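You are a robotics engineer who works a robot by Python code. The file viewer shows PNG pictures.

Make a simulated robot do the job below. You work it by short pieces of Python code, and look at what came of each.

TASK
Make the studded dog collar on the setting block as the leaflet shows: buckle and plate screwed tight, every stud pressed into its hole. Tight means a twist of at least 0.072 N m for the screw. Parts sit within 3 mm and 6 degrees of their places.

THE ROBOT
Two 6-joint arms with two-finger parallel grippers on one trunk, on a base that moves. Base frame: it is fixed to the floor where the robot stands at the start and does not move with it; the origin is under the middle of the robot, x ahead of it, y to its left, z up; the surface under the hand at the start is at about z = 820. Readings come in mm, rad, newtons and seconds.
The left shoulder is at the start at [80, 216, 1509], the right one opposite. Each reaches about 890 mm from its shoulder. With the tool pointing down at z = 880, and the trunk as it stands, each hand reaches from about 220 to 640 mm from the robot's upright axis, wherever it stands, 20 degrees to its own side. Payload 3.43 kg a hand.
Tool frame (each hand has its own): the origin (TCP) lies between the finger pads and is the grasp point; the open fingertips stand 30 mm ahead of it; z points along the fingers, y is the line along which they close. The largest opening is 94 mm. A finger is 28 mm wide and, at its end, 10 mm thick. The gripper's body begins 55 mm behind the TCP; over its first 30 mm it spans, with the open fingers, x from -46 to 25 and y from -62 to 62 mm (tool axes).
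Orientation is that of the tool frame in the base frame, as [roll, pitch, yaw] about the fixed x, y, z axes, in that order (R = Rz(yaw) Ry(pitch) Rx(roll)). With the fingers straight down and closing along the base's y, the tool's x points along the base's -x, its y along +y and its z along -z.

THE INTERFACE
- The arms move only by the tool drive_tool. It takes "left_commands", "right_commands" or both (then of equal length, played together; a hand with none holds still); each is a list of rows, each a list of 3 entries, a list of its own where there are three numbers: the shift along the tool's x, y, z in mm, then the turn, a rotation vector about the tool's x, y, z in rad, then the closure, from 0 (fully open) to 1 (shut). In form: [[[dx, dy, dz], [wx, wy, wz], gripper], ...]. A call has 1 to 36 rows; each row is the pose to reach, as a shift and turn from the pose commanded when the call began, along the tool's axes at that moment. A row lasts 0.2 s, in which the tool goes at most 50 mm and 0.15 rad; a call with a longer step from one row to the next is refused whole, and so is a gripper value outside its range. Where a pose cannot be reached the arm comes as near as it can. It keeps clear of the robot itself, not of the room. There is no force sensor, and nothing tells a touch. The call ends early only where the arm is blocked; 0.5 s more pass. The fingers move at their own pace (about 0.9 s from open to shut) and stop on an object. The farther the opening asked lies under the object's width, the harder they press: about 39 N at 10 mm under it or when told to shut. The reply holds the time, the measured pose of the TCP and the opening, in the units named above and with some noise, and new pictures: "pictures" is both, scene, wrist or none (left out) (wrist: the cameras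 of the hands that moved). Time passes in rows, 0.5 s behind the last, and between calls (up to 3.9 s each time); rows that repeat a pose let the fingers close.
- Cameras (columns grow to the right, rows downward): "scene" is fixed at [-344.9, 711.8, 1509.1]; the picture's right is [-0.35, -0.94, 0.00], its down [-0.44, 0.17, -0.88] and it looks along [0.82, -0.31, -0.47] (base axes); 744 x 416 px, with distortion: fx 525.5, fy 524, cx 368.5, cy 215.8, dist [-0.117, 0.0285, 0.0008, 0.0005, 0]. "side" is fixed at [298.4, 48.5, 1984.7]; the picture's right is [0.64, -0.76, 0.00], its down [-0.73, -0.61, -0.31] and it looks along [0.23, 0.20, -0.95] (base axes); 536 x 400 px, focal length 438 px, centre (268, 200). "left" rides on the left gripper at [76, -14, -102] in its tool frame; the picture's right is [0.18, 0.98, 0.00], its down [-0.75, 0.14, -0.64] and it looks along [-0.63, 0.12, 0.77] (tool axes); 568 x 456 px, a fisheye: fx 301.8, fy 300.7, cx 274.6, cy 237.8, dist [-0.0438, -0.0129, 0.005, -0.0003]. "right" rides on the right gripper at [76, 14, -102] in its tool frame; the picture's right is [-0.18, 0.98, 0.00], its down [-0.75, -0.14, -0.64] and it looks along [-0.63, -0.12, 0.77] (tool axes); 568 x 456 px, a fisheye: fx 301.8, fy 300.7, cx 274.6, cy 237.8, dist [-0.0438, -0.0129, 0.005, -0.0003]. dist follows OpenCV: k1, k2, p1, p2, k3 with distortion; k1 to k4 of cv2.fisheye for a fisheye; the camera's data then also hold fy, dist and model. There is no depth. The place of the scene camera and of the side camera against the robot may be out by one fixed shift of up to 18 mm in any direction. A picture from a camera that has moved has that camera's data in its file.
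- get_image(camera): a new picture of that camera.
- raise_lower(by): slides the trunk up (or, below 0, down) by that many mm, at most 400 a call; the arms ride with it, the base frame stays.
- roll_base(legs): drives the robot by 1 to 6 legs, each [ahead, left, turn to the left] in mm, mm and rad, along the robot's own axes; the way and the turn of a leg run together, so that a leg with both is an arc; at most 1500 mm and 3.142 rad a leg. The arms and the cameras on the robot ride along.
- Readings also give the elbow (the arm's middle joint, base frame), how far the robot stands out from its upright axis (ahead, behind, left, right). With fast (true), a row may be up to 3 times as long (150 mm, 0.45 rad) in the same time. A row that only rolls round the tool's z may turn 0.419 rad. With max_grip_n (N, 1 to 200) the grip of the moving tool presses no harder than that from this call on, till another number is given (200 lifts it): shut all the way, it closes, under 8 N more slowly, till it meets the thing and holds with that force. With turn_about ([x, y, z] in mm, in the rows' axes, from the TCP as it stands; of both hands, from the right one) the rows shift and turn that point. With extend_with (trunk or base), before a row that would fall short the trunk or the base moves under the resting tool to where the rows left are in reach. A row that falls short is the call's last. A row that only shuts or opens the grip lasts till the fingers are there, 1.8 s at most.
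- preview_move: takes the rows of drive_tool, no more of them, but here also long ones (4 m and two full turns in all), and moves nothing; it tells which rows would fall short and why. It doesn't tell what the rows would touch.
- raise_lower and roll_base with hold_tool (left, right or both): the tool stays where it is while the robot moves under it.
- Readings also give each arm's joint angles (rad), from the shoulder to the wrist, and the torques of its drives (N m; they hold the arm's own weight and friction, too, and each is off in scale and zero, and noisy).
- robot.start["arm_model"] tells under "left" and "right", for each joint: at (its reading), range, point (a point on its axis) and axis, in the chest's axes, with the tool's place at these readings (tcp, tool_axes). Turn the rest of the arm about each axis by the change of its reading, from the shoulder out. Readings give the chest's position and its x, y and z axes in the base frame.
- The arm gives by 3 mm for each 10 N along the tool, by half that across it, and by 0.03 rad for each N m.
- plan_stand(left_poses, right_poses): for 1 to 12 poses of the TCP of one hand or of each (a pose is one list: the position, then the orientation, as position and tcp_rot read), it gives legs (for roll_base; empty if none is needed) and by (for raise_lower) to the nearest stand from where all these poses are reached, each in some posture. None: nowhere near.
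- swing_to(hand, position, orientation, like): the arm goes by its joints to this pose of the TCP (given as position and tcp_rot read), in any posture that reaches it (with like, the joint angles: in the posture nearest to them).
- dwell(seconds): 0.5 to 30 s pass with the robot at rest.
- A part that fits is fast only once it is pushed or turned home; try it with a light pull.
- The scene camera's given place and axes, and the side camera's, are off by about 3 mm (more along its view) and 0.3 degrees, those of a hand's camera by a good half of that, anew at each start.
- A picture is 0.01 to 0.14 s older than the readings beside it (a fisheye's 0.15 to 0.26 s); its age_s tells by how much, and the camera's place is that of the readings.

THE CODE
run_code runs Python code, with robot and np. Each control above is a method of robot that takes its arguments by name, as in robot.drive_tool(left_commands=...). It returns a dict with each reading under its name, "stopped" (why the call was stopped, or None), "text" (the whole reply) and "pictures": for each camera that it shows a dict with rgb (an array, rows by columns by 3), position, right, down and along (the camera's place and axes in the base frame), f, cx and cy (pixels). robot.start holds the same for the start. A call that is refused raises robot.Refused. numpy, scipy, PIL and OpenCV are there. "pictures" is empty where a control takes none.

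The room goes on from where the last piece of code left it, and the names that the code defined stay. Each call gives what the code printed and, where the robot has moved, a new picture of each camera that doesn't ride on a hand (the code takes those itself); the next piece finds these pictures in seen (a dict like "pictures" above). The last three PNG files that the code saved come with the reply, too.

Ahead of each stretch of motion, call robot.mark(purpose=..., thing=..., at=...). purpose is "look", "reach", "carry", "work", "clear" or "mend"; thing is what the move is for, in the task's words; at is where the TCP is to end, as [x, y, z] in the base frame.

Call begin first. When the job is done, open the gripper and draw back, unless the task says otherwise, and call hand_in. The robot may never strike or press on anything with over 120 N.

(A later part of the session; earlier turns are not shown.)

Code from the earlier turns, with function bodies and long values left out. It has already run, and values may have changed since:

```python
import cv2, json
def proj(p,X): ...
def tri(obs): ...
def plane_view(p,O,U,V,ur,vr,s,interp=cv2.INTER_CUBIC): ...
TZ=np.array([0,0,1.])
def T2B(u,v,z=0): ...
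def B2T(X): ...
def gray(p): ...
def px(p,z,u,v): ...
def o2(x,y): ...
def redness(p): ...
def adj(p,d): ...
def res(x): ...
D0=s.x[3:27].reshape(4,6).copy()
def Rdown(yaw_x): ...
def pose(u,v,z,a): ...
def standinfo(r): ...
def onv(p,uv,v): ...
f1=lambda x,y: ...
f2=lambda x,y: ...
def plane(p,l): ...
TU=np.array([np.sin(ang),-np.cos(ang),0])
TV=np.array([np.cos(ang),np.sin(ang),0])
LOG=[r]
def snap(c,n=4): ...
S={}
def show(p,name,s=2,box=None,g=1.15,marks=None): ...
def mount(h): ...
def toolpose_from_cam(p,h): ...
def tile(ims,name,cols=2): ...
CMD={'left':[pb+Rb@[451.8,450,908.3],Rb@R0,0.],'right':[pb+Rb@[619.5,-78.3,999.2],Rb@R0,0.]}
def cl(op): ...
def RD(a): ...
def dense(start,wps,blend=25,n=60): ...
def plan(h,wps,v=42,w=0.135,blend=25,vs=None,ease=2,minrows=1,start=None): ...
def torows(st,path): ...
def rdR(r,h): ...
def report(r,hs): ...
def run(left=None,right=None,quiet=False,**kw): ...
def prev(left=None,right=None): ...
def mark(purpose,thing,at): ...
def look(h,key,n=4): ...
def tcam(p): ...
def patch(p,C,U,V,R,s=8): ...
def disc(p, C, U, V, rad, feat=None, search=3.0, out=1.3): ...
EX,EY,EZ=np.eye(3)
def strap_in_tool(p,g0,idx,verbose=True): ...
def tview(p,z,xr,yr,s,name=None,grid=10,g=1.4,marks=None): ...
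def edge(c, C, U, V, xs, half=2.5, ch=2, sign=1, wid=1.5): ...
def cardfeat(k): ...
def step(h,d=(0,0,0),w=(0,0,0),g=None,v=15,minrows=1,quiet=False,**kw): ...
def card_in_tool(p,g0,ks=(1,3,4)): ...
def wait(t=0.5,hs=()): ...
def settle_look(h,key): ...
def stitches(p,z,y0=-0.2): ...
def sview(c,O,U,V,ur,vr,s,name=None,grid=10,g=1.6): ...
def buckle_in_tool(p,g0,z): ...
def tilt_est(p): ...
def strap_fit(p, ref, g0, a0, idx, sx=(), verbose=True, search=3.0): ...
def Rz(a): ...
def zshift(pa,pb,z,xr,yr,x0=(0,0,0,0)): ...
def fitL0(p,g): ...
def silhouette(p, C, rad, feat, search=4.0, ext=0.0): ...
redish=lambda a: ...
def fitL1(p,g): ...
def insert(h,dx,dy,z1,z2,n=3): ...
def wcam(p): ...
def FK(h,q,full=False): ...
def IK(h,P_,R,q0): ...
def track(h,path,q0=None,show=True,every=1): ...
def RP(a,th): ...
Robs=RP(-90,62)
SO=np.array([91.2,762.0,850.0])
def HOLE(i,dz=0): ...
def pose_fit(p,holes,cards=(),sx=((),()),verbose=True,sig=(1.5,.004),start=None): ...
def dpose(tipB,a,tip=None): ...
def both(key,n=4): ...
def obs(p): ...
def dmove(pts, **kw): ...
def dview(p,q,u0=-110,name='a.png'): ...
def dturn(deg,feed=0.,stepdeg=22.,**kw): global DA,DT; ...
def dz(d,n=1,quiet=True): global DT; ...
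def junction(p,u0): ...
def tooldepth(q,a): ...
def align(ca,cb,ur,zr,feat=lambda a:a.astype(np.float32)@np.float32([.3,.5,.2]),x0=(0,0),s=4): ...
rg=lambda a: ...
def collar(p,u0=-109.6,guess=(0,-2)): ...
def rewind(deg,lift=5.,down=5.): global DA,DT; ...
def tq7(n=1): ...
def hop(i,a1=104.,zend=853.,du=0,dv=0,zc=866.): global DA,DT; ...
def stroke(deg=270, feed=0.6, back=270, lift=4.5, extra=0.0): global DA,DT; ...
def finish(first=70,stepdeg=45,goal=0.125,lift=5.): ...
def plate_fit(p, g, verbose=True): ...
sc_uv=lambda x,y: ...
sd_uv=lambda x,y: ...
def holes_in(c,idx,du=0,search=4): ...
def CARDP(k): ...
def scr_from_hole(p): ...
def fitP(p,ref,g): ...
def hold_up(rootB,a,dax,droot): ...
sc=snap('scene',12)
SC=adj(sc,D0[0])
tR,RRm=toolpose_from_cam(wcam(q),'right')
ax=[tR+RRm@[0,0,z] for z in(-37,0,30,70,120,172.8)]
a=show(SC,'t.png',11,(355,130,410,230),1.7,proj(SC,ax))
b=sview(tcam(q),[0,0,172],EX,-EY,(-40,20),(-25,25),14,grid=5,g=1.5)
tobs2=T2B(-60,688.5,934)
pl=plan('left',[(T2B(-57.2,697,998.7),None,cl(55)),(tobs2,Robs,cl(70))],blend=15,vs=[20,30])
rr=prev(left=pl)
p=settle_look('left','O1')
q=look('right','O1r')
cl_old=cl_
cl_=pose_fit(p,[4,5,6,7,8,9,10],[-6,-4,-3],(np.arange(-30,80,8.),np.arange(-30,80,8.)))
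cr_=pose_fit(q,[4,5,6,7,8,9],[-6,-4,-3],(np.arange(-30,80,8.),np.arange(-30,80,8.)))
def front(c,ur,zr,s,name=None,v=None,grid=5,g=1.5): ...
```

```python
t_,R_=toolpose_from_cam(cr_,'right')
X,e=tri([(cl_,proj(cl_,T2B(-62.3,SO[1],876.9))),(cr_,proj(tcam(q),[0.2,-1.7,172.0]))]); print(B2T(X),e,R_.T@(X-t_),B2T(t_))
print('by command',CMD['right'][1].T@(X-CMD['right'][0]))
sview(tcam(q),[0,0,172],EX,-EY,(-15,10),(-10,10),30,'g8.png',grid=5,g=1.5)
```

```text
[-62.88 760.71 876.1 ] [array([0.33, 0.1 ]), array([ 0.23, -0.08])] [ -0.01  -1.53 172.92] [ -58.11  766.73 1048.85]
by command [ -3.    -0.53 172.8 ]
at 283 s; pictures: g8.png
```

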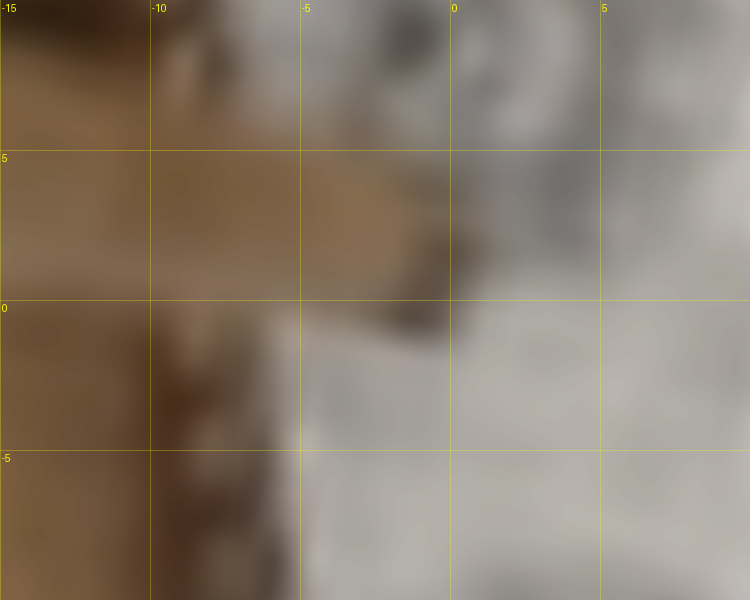

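```python
TIP=np.array([-0.3,-1.6,172.9])
DT=HOLE(2,11.5)+1.3*TU+1.5*TV; DA=104.
mark('carry','screwdriver',dpose(DT,104)[0])
pr=plan('right',[dpose(DT+[0,0,7],104),dpose(DT,104)],blend=4,vs=[10,5],w=0.12)
run(right=pr)
p,q=both('e0')
cr_=pose_fit(q,[4,5,6,7,8,9],[-6,-4,-3],(np.arange(-30,80,8.),np.arange(-30,80,8.)))
hd_=tcam(q)
a=front(obs(p),(-92,-52),(845,885),20); b=sview(cr_,T2B(0,0,859),TU,TV,(-92,-52),(736,776),20,grid=5,g=1.5)
tile([a,b],'e0.png')
t_,R_=toolpose_from_cam(cr_,'right'); print('tip by right cam',B2T(t_+R_@TIP),'hole',B2T(HOLE(2)))
```

```text
right t 285.2 cmd [ -70.9   757.9  1034.41] err [-2.58  0.09 -0.51] mrad [-4.75 -0.51  2.18] open 29.7 q [-0.421, 0.923, 0.0, 0.934, -0.009, -1.862, -2.971] tq [3.36, 33.92, 0.58, 9.64, -0.08, -0.06, -0.26] chest 1372.8 
["right joints allow a turn about the tool's z of: [5.934, 0.0]"]
posefit right [ 1.03 -0.9  -0.85] [-5.48  1.16  3.53] 8 28 rms 1.17
tip by right cam [-70.03 755.56 861.15] hole [-72.2 756.4 850. ]
at 286 s; pictures: scene, side, e0.png
```

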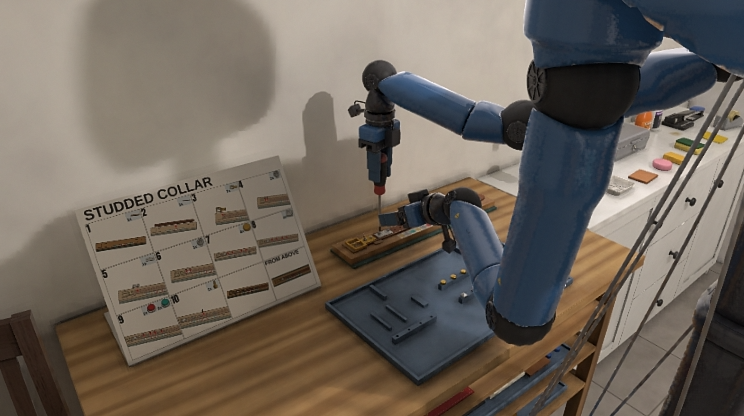

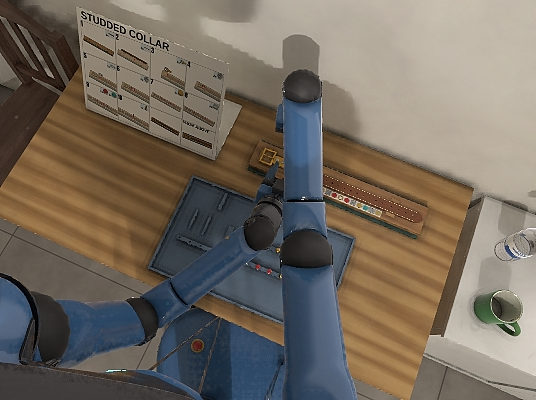

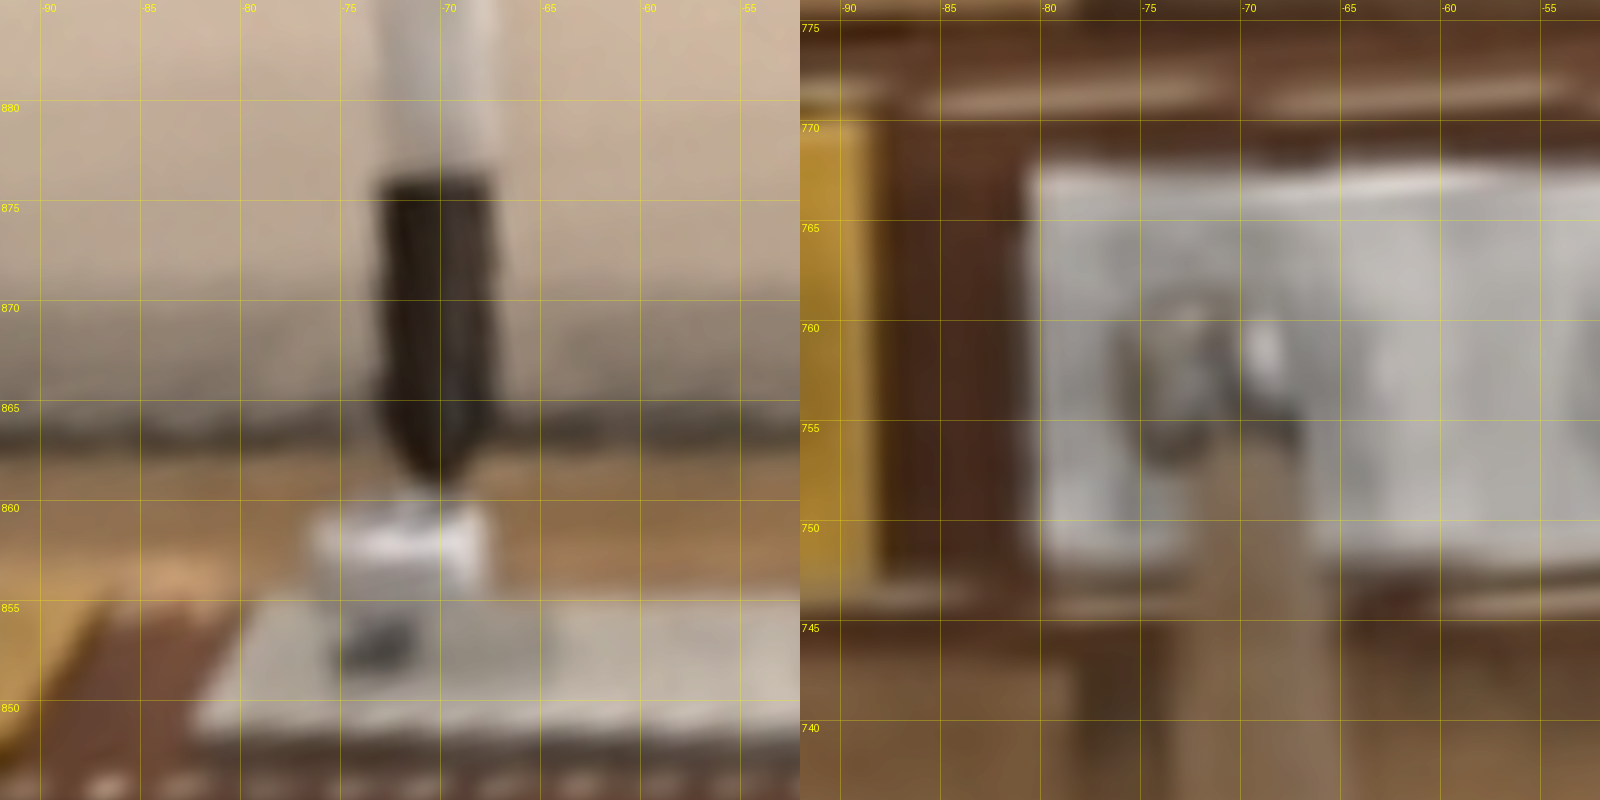

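```python
mark('work','screw',dpose(HOLE(2,3),104)[0])
D1=DT-1.8*TU+1.2*TV
pts=[(D1-[0,0,z],104.) for z in(0.3,0.8,2.5,4.5,6.5,8.2)]
dmove(pts); DT=pts[-1][0]
p,q=both('e1'); report(LOG[-1],['right'])
def junction(p,u0):
    c=obs(p); e=edge(c,T2B(u0,SO[1],870),TU,TZ,[0.],half=6,ch=1,sign=1,wid=1.2); return 870+e[0,1]
print(junction(p,-72))
cr_=pose_fit(q,[4,5,6,7,8,9],[-6,-4,-3],(np.arange(-30,80,8.),np.arange(-30,80,8.)))
tile([front(obs(p),(-92,-52),(845,885),20),sview(cr_,T2B(0,0,858),TU,TV,(-92,-52),(736,776),20,grid=5,g=1.5)],'e1.png')
```

```text
right t 287.0 cmd [ -72.7   759.1  1026.21] err [-2.87 -0.07  3.49] mrad [-6.69 -0.99  0.17] open 29.7 q [-0.422, 0.93, 0.0, 0.906, -0.007, -1.841, -2.969] tq [3.1, 27.67, 0.87, 6.75, -0.23, 0.33, -0.25] chest 1372.6 
["right joints allow a turn about the tool's z of: [5.934, 0.0]"]
right t 287.5 cmd [ -72.7   759.1  1026.21] err [-2.94  0.05  3.49] mrad [-6.69 -0.99  0.17] open 29.7 q [-0.422, 0.932, 0.0, 0.906, -0.007, -1.843, -2.969] tq [3.15, 27.37, 0.62, 7.35, -0.14, 0.26, -0.24] chest 1372.5 
872.2179667852614
posefit right [ 0.67 -1.05 -0.14] [-6.48  0.38  5.48] 8 27 rms 1.13
at 288 s; pictures: scene, side, e1.png
```

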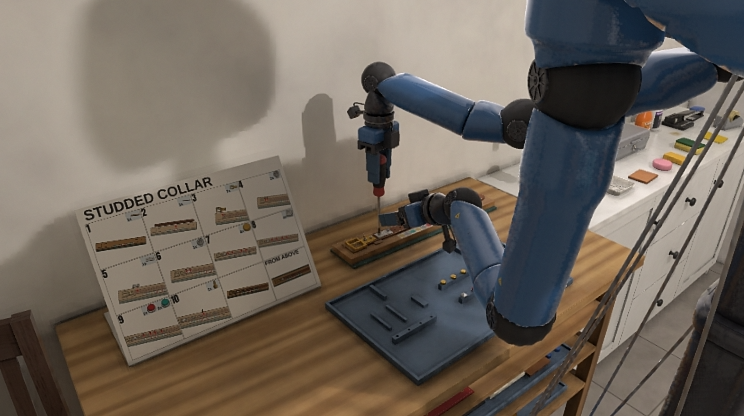

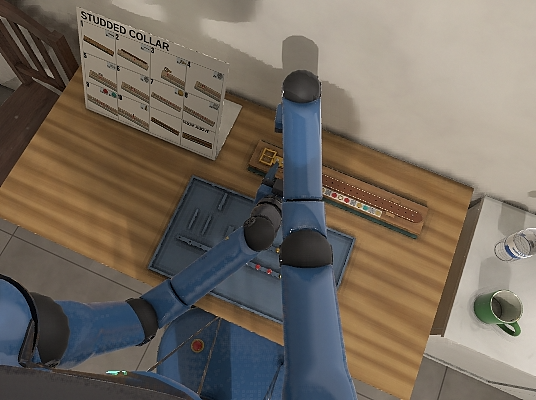

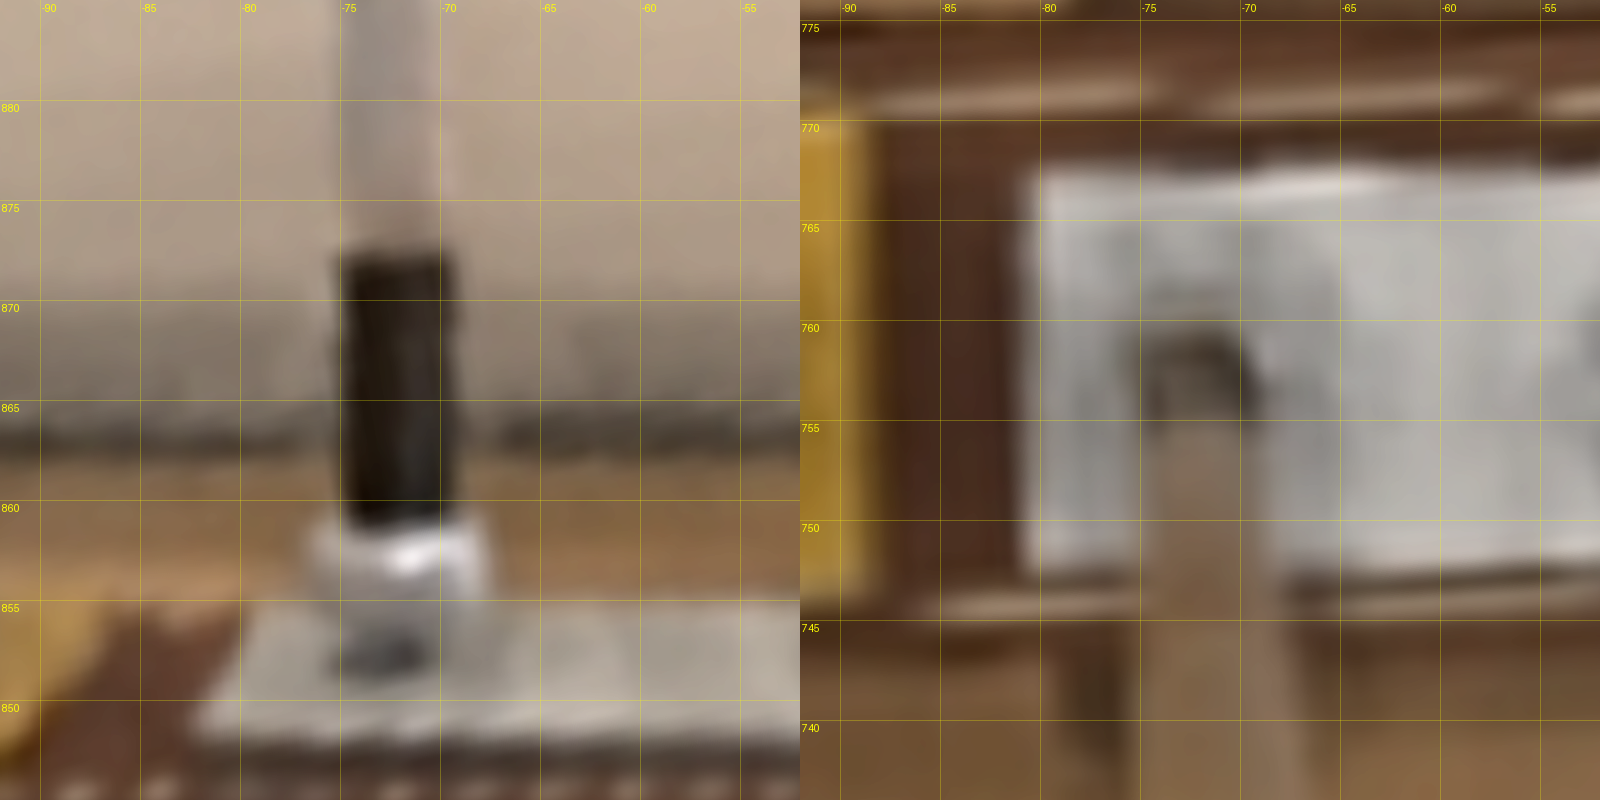

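```python
DA=104.
r=dturn(336,0.5)
p=snap('left',4); S['e2']=p; print(DA,junction(p,-72),r['right_joint torques'])
tile([front(obs(S['Le1']),(-92,-52),(845,885),20),front(obs(p),(-92,-52),(845,885),20)],'e2.png')
```

```text
right t 291.4 cmd [ -72.7   759.1  1025.71] err [-1.83 -0.07  3.49] mrad [-4.07  4.01  1.3 ] open 29.5 q [-0.421, 0.923, 0.0, 0.916, -0.003, -1.84, 2.896] tq [4.01, 28.67, 1.08, 7.3, -0.22, 0.33, -0.18] chest 1372.5 
["right joints allow a turn about the tool's z of: [0.0, -5.76]"]
-232.0 870.4733446497037 [4.01, 28.67, 1.08, 7.3, -0.22, 0.33, -0.18]
at 291 s; pictures: scene, side, e2.png
```

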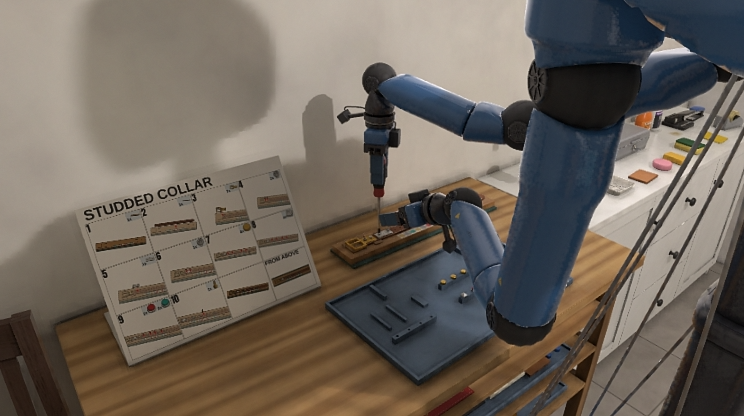

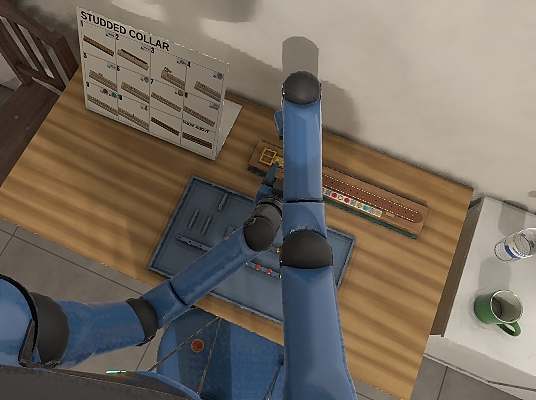

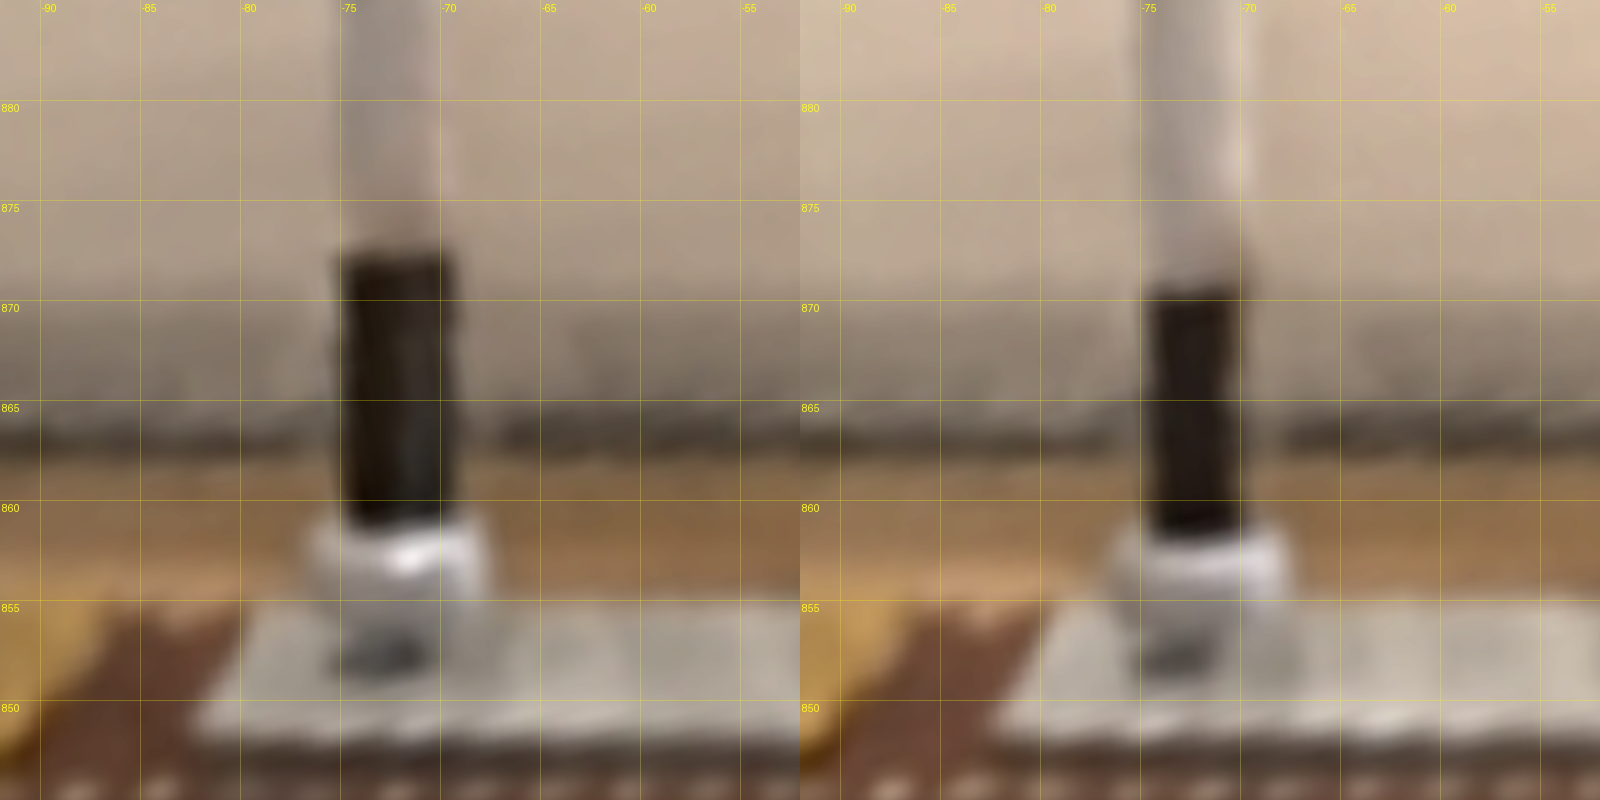

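```python
for j in range(4):
    r=stroke(270,0.55,extra=0.,lift=6.)
    p=snap('left',4); S['e%d'%(j+3)]=p; jz=junction(p,-72)
    print(round(r['time'],1),DA,B2T(DT),r['right_joint torques'],round(jz,2),r['right_opening'])
    if jz<868.2 or r['right_joint torques'][6]>-0.12: break
tile([front(obs(S['e3']),(-92,-52),(845,885),20),front(obs(p),(-92,-52),(845,885),20)],'e6.png')
```

```text
["right joints allow a turn about the tool's z of: [0.0, -5.76]"]
297.9 -232.0 [-72.7  759.1  852.25] [4.09, 29.35, 1.47, 9.39, -0.56, 0.39, -0.24] 870.34 29.5
["right joints allow a turn about the tool's z of: [0.0, -5.76]"]
304.6 -232.0 [-72.7 759.1 851.7] [4.01, 28.94, 0.75, 7.04, 0.0, 0.47, -0.25] 869.45 29.5
["right joints allow a turn about the tool's z of: [0.0, -5.76]"]
311.2 -232.0 [-72.7  759.1  851.15] [4.33, 28.79, 1.3, 7.46, -0.15, 0.32, -0.17] 869.05 29.5
["right joints allow a turn about the tool's z of: [0.0, -5.76]"]
317.9 -232.0 [-72.7 759.1 850.6] [3.21, 27.88, 0.79, 7.87, -0.41, 0.38, -0.18] 868.57 29.5
at 318 s; pictures: scene, side, e6.png
```

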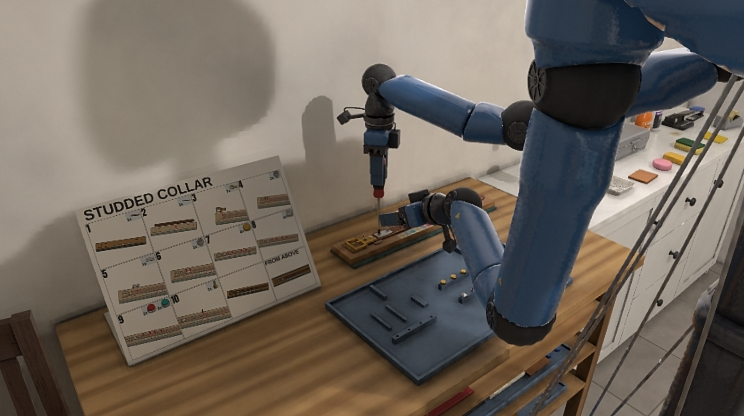

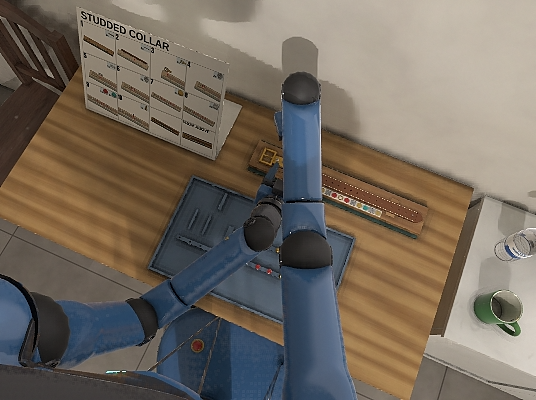

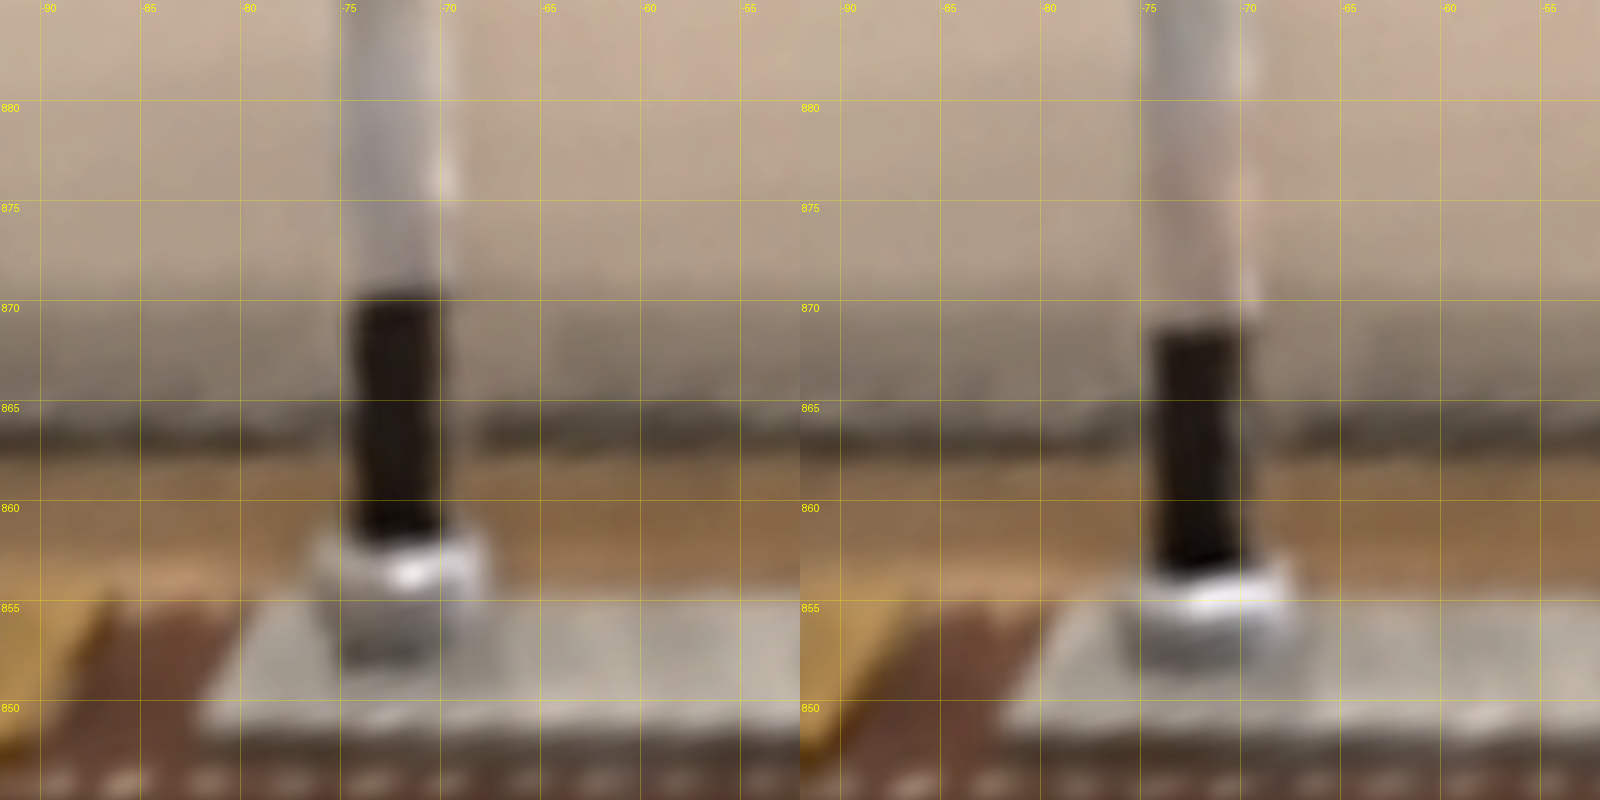

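```python
def align2(ca,cb,ur,zr,v,feat=lambda a:a.astype(np.float32)@np.float32([.3,.5,.2]),x0=(0,0),s=4):
    A=feat(plane_view(ca,T2B(0,v,0),TU,TZ,ur,zr,s))
    def f(x):
        d=cv2.GaussianBlur(A-feat(plane_view(cb,T2B(x[0],v,x[1]),TU,TZ,ur,zr,s)),(0,0),2); return (d-d.mean()).ravel()
    x=np.array(x0,float)
    for it in range(15):
        r=f(x); J=np.stack([(f(x+e)-f(x-e))/.4 for e in np.eye(2)*.2],1); x=x-np.clip(np.linalg.lstsq(J,r,rcond=None)[0],-.7,.7)
    return x
def jrel(p,u0):
    st=align2(obs(S['O1']),obs(p),(-135,-95),(828,849),SO[1]); return round(junction(p,u0+st[0])-st[1],2),st.round(2)
for k in('Le1','e2','e3','e4','e5','e6'): print(k,jrel(S[k],-72))
for k,u0 in(('m1',-92.6),('m2',-92.6),('m3',-92.6),('m4',-92.6),('m5',-92.6),('m6',-92.6),('k1',-109.6)):
    c=dict(cl_old,rgb=S[k]['rgb']); st=align2(dict(cl_old,rgb=S['L31']['rgb']),c,(-165,-125),(828,849),762)
    e=edge(c,T2B(u0,762,870),TU,TZ,[0.],half=6,ch=1,sign=1,wid=1.2); print(k,round(870+e[0,1]-st[1],2),st.round(2))
```

```text
Le1 (np.float64(872.39), array([ 0.35, -0.16]))
e2 (np.float64(870.55), array([ 0.43, -0.02]))
e3 (np.float64(870.09), array([0.58, 0.3 ]))
e4 (np.float64(869.46), array([0.63, 0.05]))
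e5 (np.float64(868.95), array([0.83, 0.16]))
e6 (np.float64(868.45), array([0.54, 0.17]))
m1 870.39 [ 0.09 -0.01]
m2 869.76 [-0.21 -0.14]
m3 868.99 [0.01 0.05]
m4 868.54 [-0.1 -0. ]
m5 867.87 [0.16 0.01]
m6 867.64 [-0.03 -0.02]
k1 867.61 [0.38 0.03]
at 318 s; pictures: none, as the robot has not moved
```

```python
def finish(first=70,stepdeg=45,goal=0.125,lift=6.):
    r=stroke(first,0.55*first/270,lift=lift)
    while True:
        t=tq7(1)
        if t.mean()>0.06: t=np.r_[t,tq7(3)[1:]]
        print(round(LOG[-1]['time'],1),DA,t.round(2),t.mean().round(3))
        if t.mean()>=goal: return True
        d=stepdeg if t.mean()<0.07 else 24
        if DA-d<-232.1: return False
        dturn(d,0.1,stepdeg=23,quiet=True)
print(finish(225,45))
p=snap('left',4); S['e7']=p; print(jrel(p,-72))
```

```text
["right joints allow a turn about the tool's z of: [0.873, -5.061]"]
324.5 -187.0 [0.04 0.04] 0.04
["right joints allow a turn about the tool's z of: [0.0, -5.76]"]
327.3 -232.0 [ 0.07  0.06  0.04  0.05 -0.02] 0.043
False
(np.float64(867.96), array([0.94, 0.26]))
at 327 s; pictures: scene, side
```

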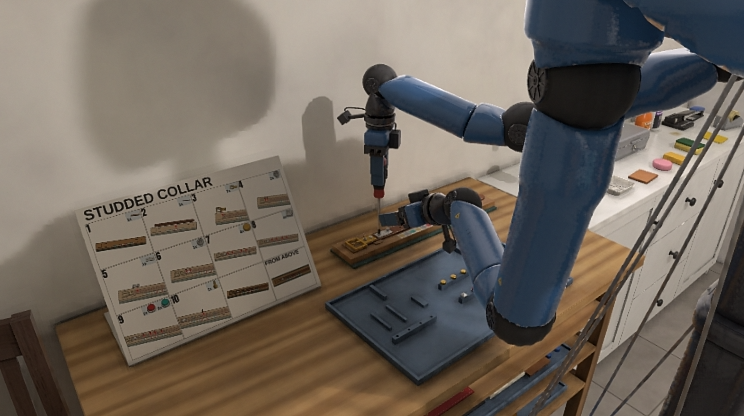

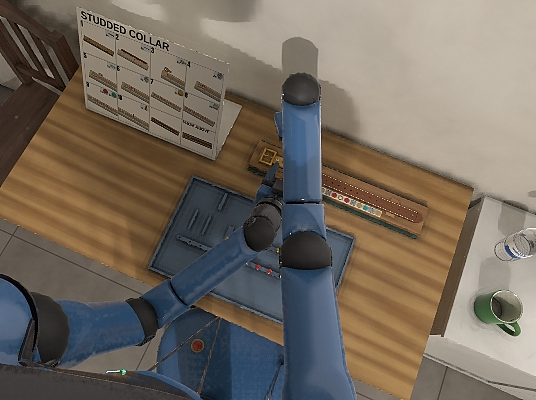

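```python
def stroke(deg=270,feed=0.6,back=270,lift=6.,extra=0.,ease=3.):
    # ease the twist, lift, rewind and turn in one flowing call
    global DT,DA
    n=int(np.ceil(back/23.)); w=np.ones(n+1); w[0]=w[-1]=.5; f=np.cumsum(w)/w.sum()
    up=DT+[0,0,lift]
    pts=[(DT+[0,0,lift*.4],DA+ease),(up,DA+ease)]+[(up,DA+ease+(back-ease)*k) for k in f]+[(up-[0,0,(lift+extra)*k],DA+back) for k in(.5,1)]
    t0,a0=pts[-1]
    n=max(1,int(np.ceil(deg/22.))); f=np.arange(1,n+1)/n
    if n>=5:
        w=np.ones(n+1); w[0]=w[-1]=.5; f=np.cumsum(w)/w.sum()
    pts+=[(t0-[0,0,feed*k],a0-deg*k) for k in f]
    r=dmove(pts,quiet=True); DT,DA=pts[-1]; return r
print(finish(75,40,0.135))
p=snap('left',4); S['e8']=p; print(jrel(p,-72))
tile([front(obs(S['e7']),(-105,-60),(845,885),18),front(obs(p),(-105,-60),(845,885),18)],'e8.png')
```

```text
["right joints allow a turn about the tool's z of: [3.491, -2.443]"]
332.4 -37.0 [0.01 0.05] 0.03
["right joints allow a turn about the tool's z of: [2.793, -3.142]"]
335.2 -77.0 [0.3  0.2  0.28 0.26 0.24] 0.259
True
(np.float64(867.96), array([0.62, 0.06]))
at 335 s; pictures: scene, side, e8.png
```

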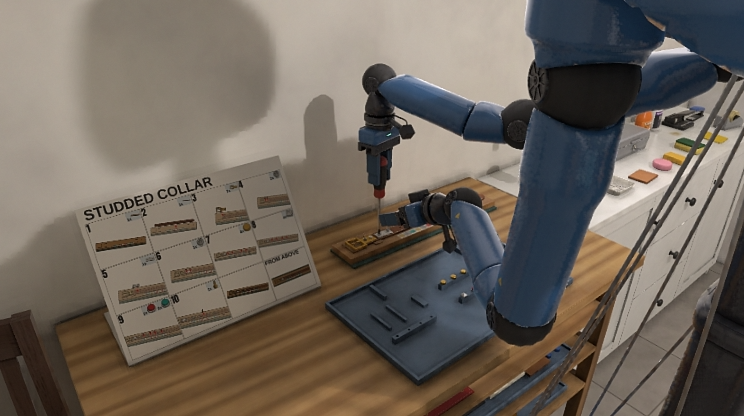

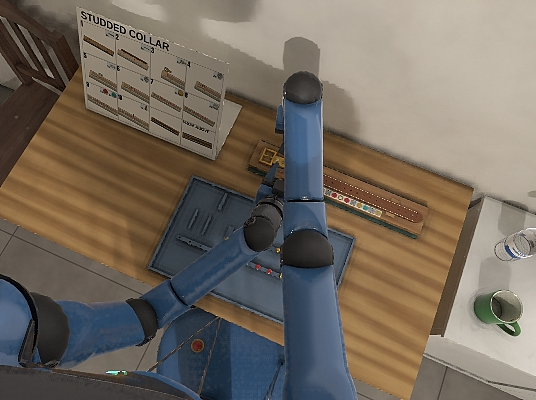

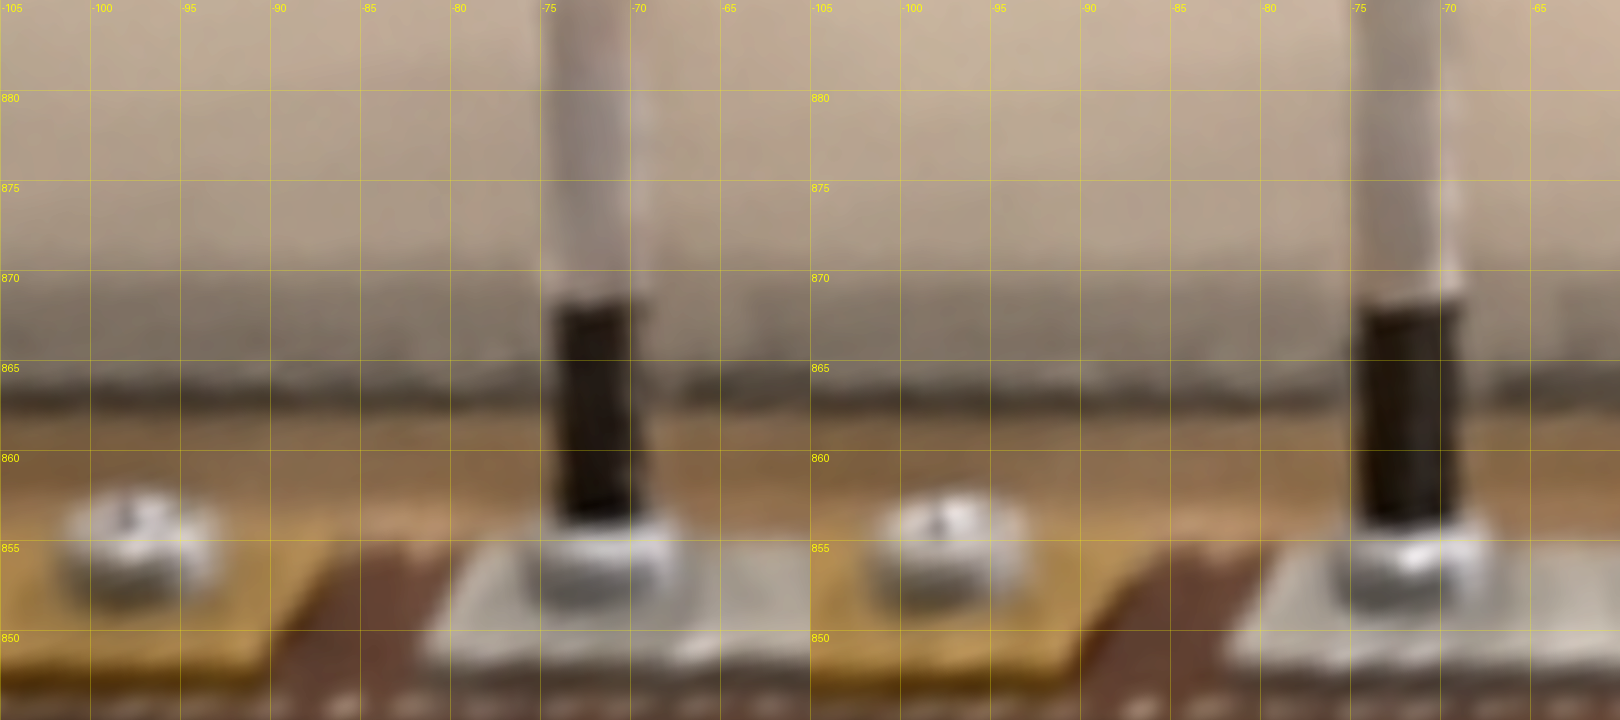

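```python
r=dmove([(DT,DA+4)]); DA+=4
print(tq7(1))
```

```text
right t 335.7 cmd [ -72.7  759.1 1022.7] err [-1.55 -0.88  3.  ] mrad [-5.59 -6.57 -2.57] open 29.5 q [-0.417, 0.927, 0.0, 0.901, 0.007, -1.836, 0.124] tq [2.3, 29.37, 1.02, 8.13, 0.31, 0.62, -0.28] chest 1373.0 
["right joints allow a turn about the tool's z of: [2.793, -3.142]"]
[-0.04 -0.08]
at 336 s; pictures: scene, side
```

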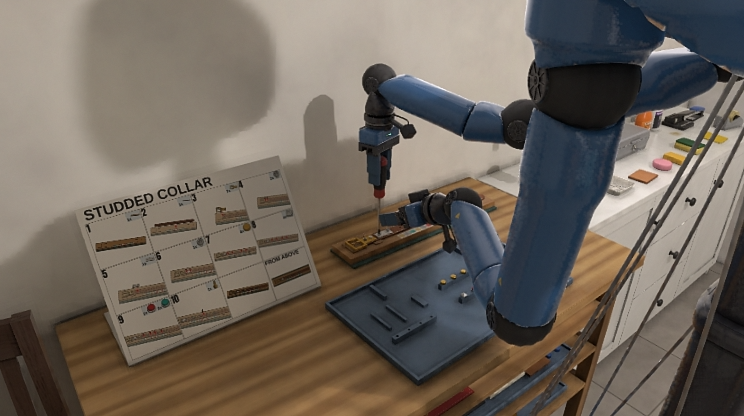

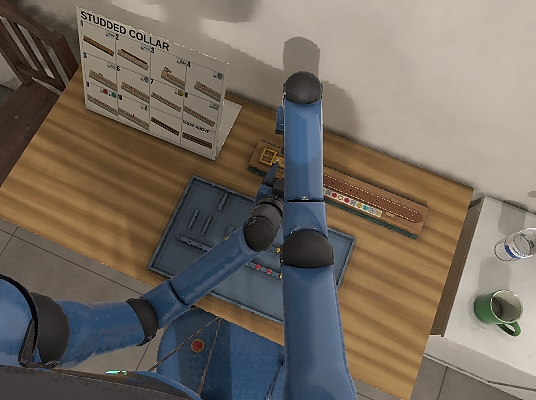

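```python
mark('clear','screw',dpose(DT+[0,0,15],DA)[0])
pts=[(DT+[0,0,z],DA) for z in(3,7,11,15)]; r=dmove(pts); DT=pts[-1][0]
p=snap('left',4); S['e9']=p
print(align2(obs(S['O1']),obs(p),(-135,-95),(828,849),SO[1]))
front(obs(p),(-105,-15),(843,890),14,'e9.png')
```

```text
right t 337.2 cmd [ -72.7  759.1 1037.7] err [-2.   -0.64 -0.5 ] mrad [-0.64  1.2  -4.59] open 29.5 q [-0.415, 0.929, 0.0, 0.937, 0.012, -1.866, 0.126] tq [2.69, 33.86, 1.1, 9.34, -0.11, -0.15, -0.26] chest 1373.7 
["right joints allow a turn about the tool's z of: [2.793, -3.142]"]
[0.39 0.16]
at 337 s; pictures: scene, side, e9.png
```

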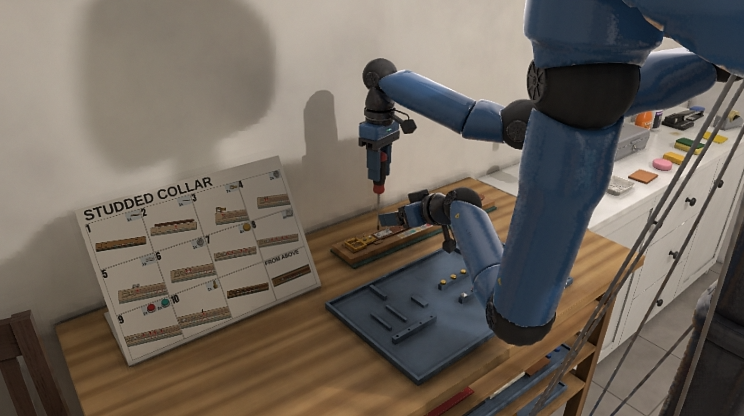

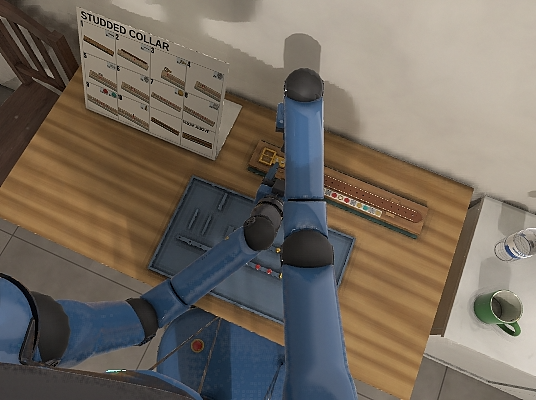

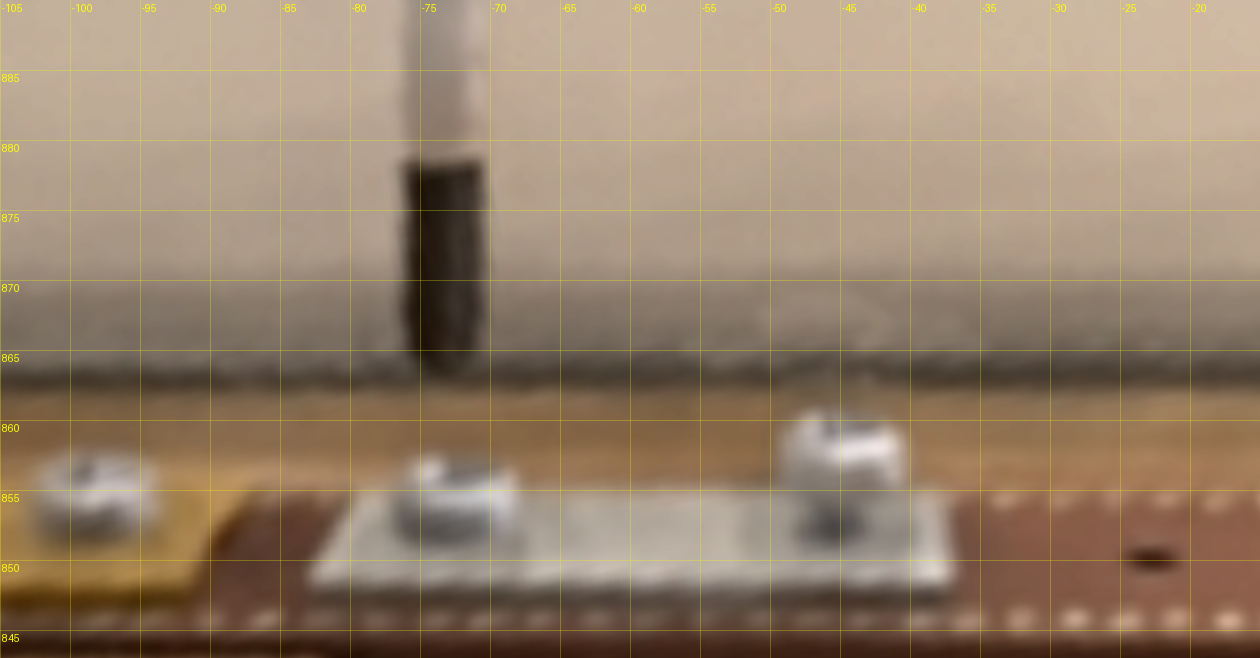

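```python
tgt=T2B(-44.8,758.9,865.5)
mark('carry','screwdriver',dpose(tgt-[0,0,4.5],104)[0])
n=9; w=np.ones(n+1); w[0]=w[-1]=.5; f=np.cumsum(w)/w.sum()
pts=[(DT+(tgt-DT)*k,DA+(104-DA)*k) for k in f]+[(tgt-[0,0,2.5],104.),(tgt-[0,0,4.5],104.)]
r=dmove(pts,fast=True); DT,DA=pts[-1]
p,q=both('f0')
cr_=pose_fit(q,[4,5,6,7,8,9,10],[-6,-4,-3],(np.arange(-22,100,8.),np.arange(-22,100,8.)))
tile([front(obs(p),(-64,-24),(845,885),20),sview(cr_,T2B(0,0,859),TU,TV,(-64,-24),(736,776),20,grid=5,g=1.5)],'f0.png')
t_,R_=toolpose_from_cam(cr_,'right'); print('tip by right cam',B2T(t_+R_@TIP),'hole',B2T(HOLE(3)))
```

```text
right t 339.9 cmd [ -44.8   758.9  1033.91] err [-2.55 -0.82 -0.71] mrad [-4.51 -1.48  1.18] open 29.5 q [-0.38, 0.88, 0.0, 1.019, -0.009, -1.901, -3.011] tq [2.67, 32.71, 0.8, 10.37, -0.16, -0.03, -0.19] chest 1373.8 
["right joints allow a turn about the tool's z of: [5.934, 0.0]"]
posefit right [ 1.92 -1.22 -1.03] [-1.31 -3.17  2.63] 10 32 rms 0.74
tip by right cam [-42.91 754.69 859.7 ] hole [-44.2 756.4 850. ]
at 340 s; pictures: scene, side, f0.png
```

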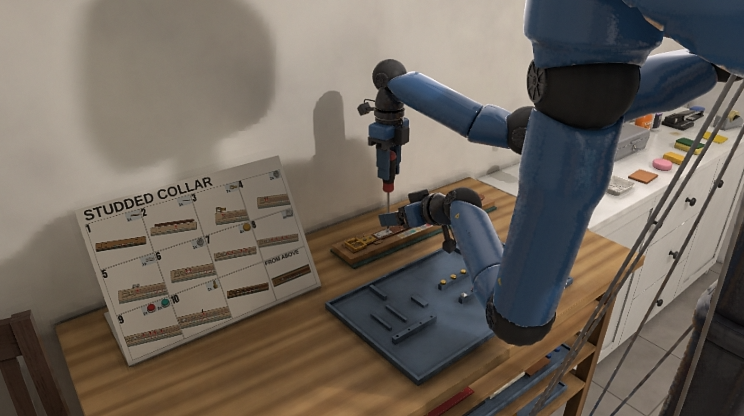

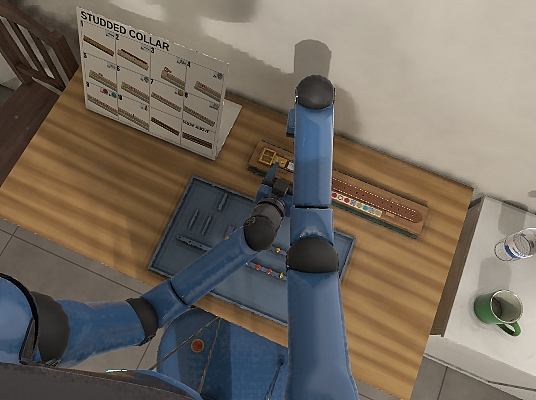

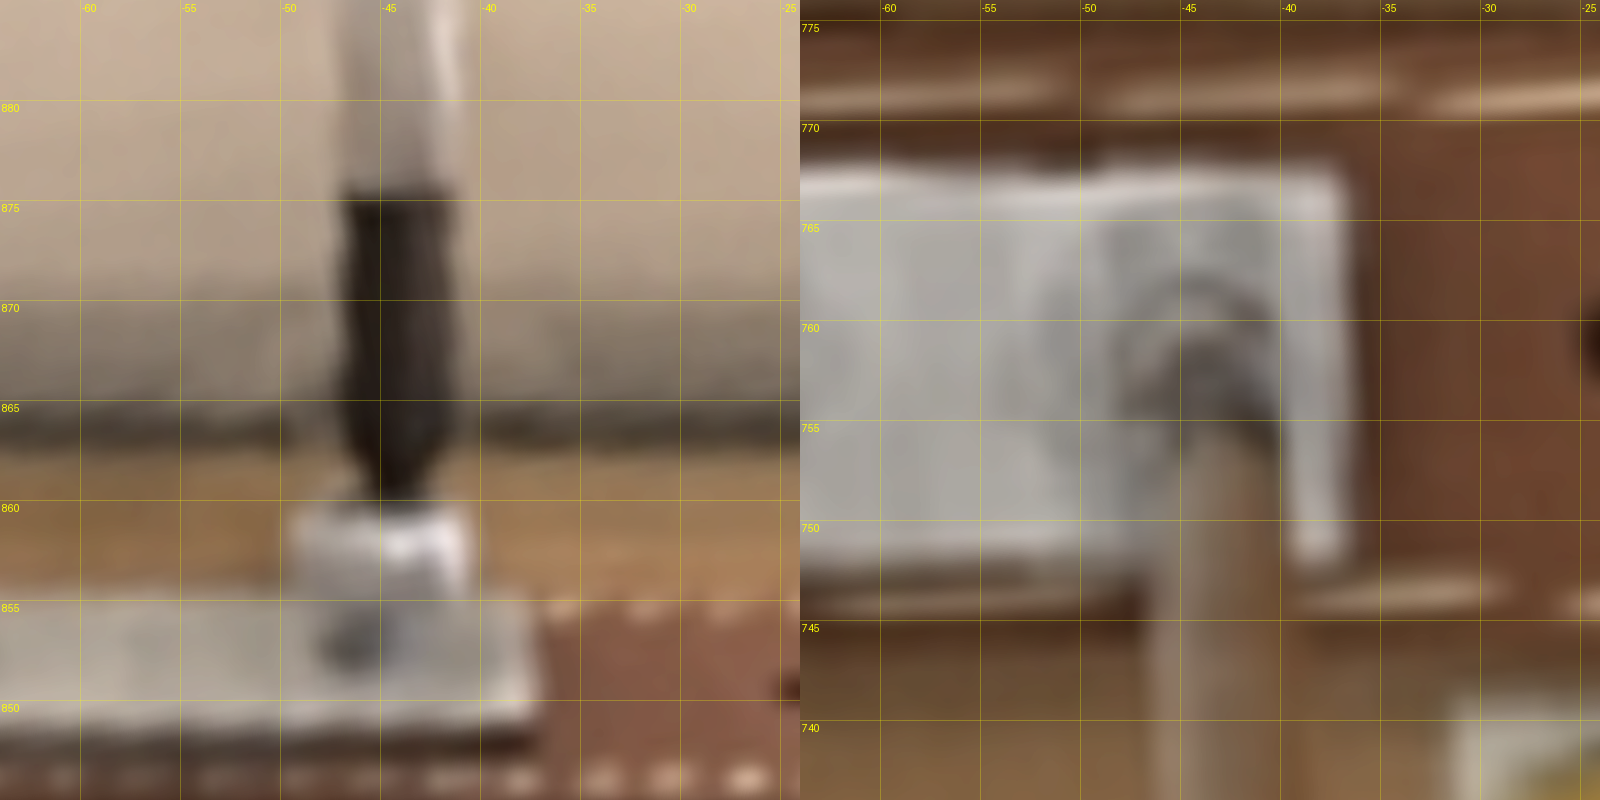

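```python
mark('work','screw',dpose(HOLE(3,3),104)[0])
D1=DT-1.0*TU+1.7*TV
pts=[(D1-[0,0,z],104.) for z in(0.,0.4,2.,4.,6.,7.5)]
dmove(pts); DT=pts[-1][0]
p,q=both('f1'); print(jrel(p,-44.6))
cr_=pose_fit(q,[4,5,6,7,8,9,10],[-6,-4,-3],(np.arange(-22,100,8.),np.arange(-22,100,8.)))
t_,R_=toolpose_from_cam(cr_,'right'); X=B2T(t_+R_@TIP); print('tip by right cam',X)
tile([front(obs(p),(-64,-24),(845,885),20),sview(cr_,T2B(0,0,858),TU,TV,(-64,-24),(736,776),20,grid=5,g=1.5)],'f1.png')
if jrel(p,-44.6)[0]<872.7:
    DT=DT-0.7*TV
    r=dturn(336,0.5); p=snap('left',4); S['f2']=p; print(DA,jrel(p,-44.6))
```

```text
right t 341.8 cmd [ -45.8   760.6  1026.41] err [-0.95 -1.55  2.69] mrad [-7.18  0.95  0.17] open 29.5 q [-0.38, 0.894, 0.0, 0.981, -0.005, -1.881, -3.011] tq [4.22, 26.4, 1.1, 6.73, -0.38, 0.68, -0.27] chest 1375.0 
["right joints allow a turn about the tool's z of: [5.934, 0.0]"]
(np.float64(872.23), array([0.59, 0.18]))
posefit right [ 1.8  -1.43 -1.57] [-1.27 -2.93  5.57] 10 32 rms 0.78
tip by right cam [-43.94 755.52 857.11]
right t 346.1 cmd [ -45.8   759.9  1025.91] err [-2.02 -0.95  3.49] mrad [-5.82  1.36  5.3 ] open 29.5 q [-0.38, 0.883, 0.0, 0.995, -0.005, -1.88, 2.85] tq [4.31, 28.92, 1.22, 8.48, -0.49, 0.57, -0.25] chest 1374.9 
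["right joints allow a turn about the tool's z of: [0.0, -5.76]"]
-232.0 (np.float64(870.71), array([0.37, 0.09]))
at 346 s; pictures: scene, side, f1.png
```

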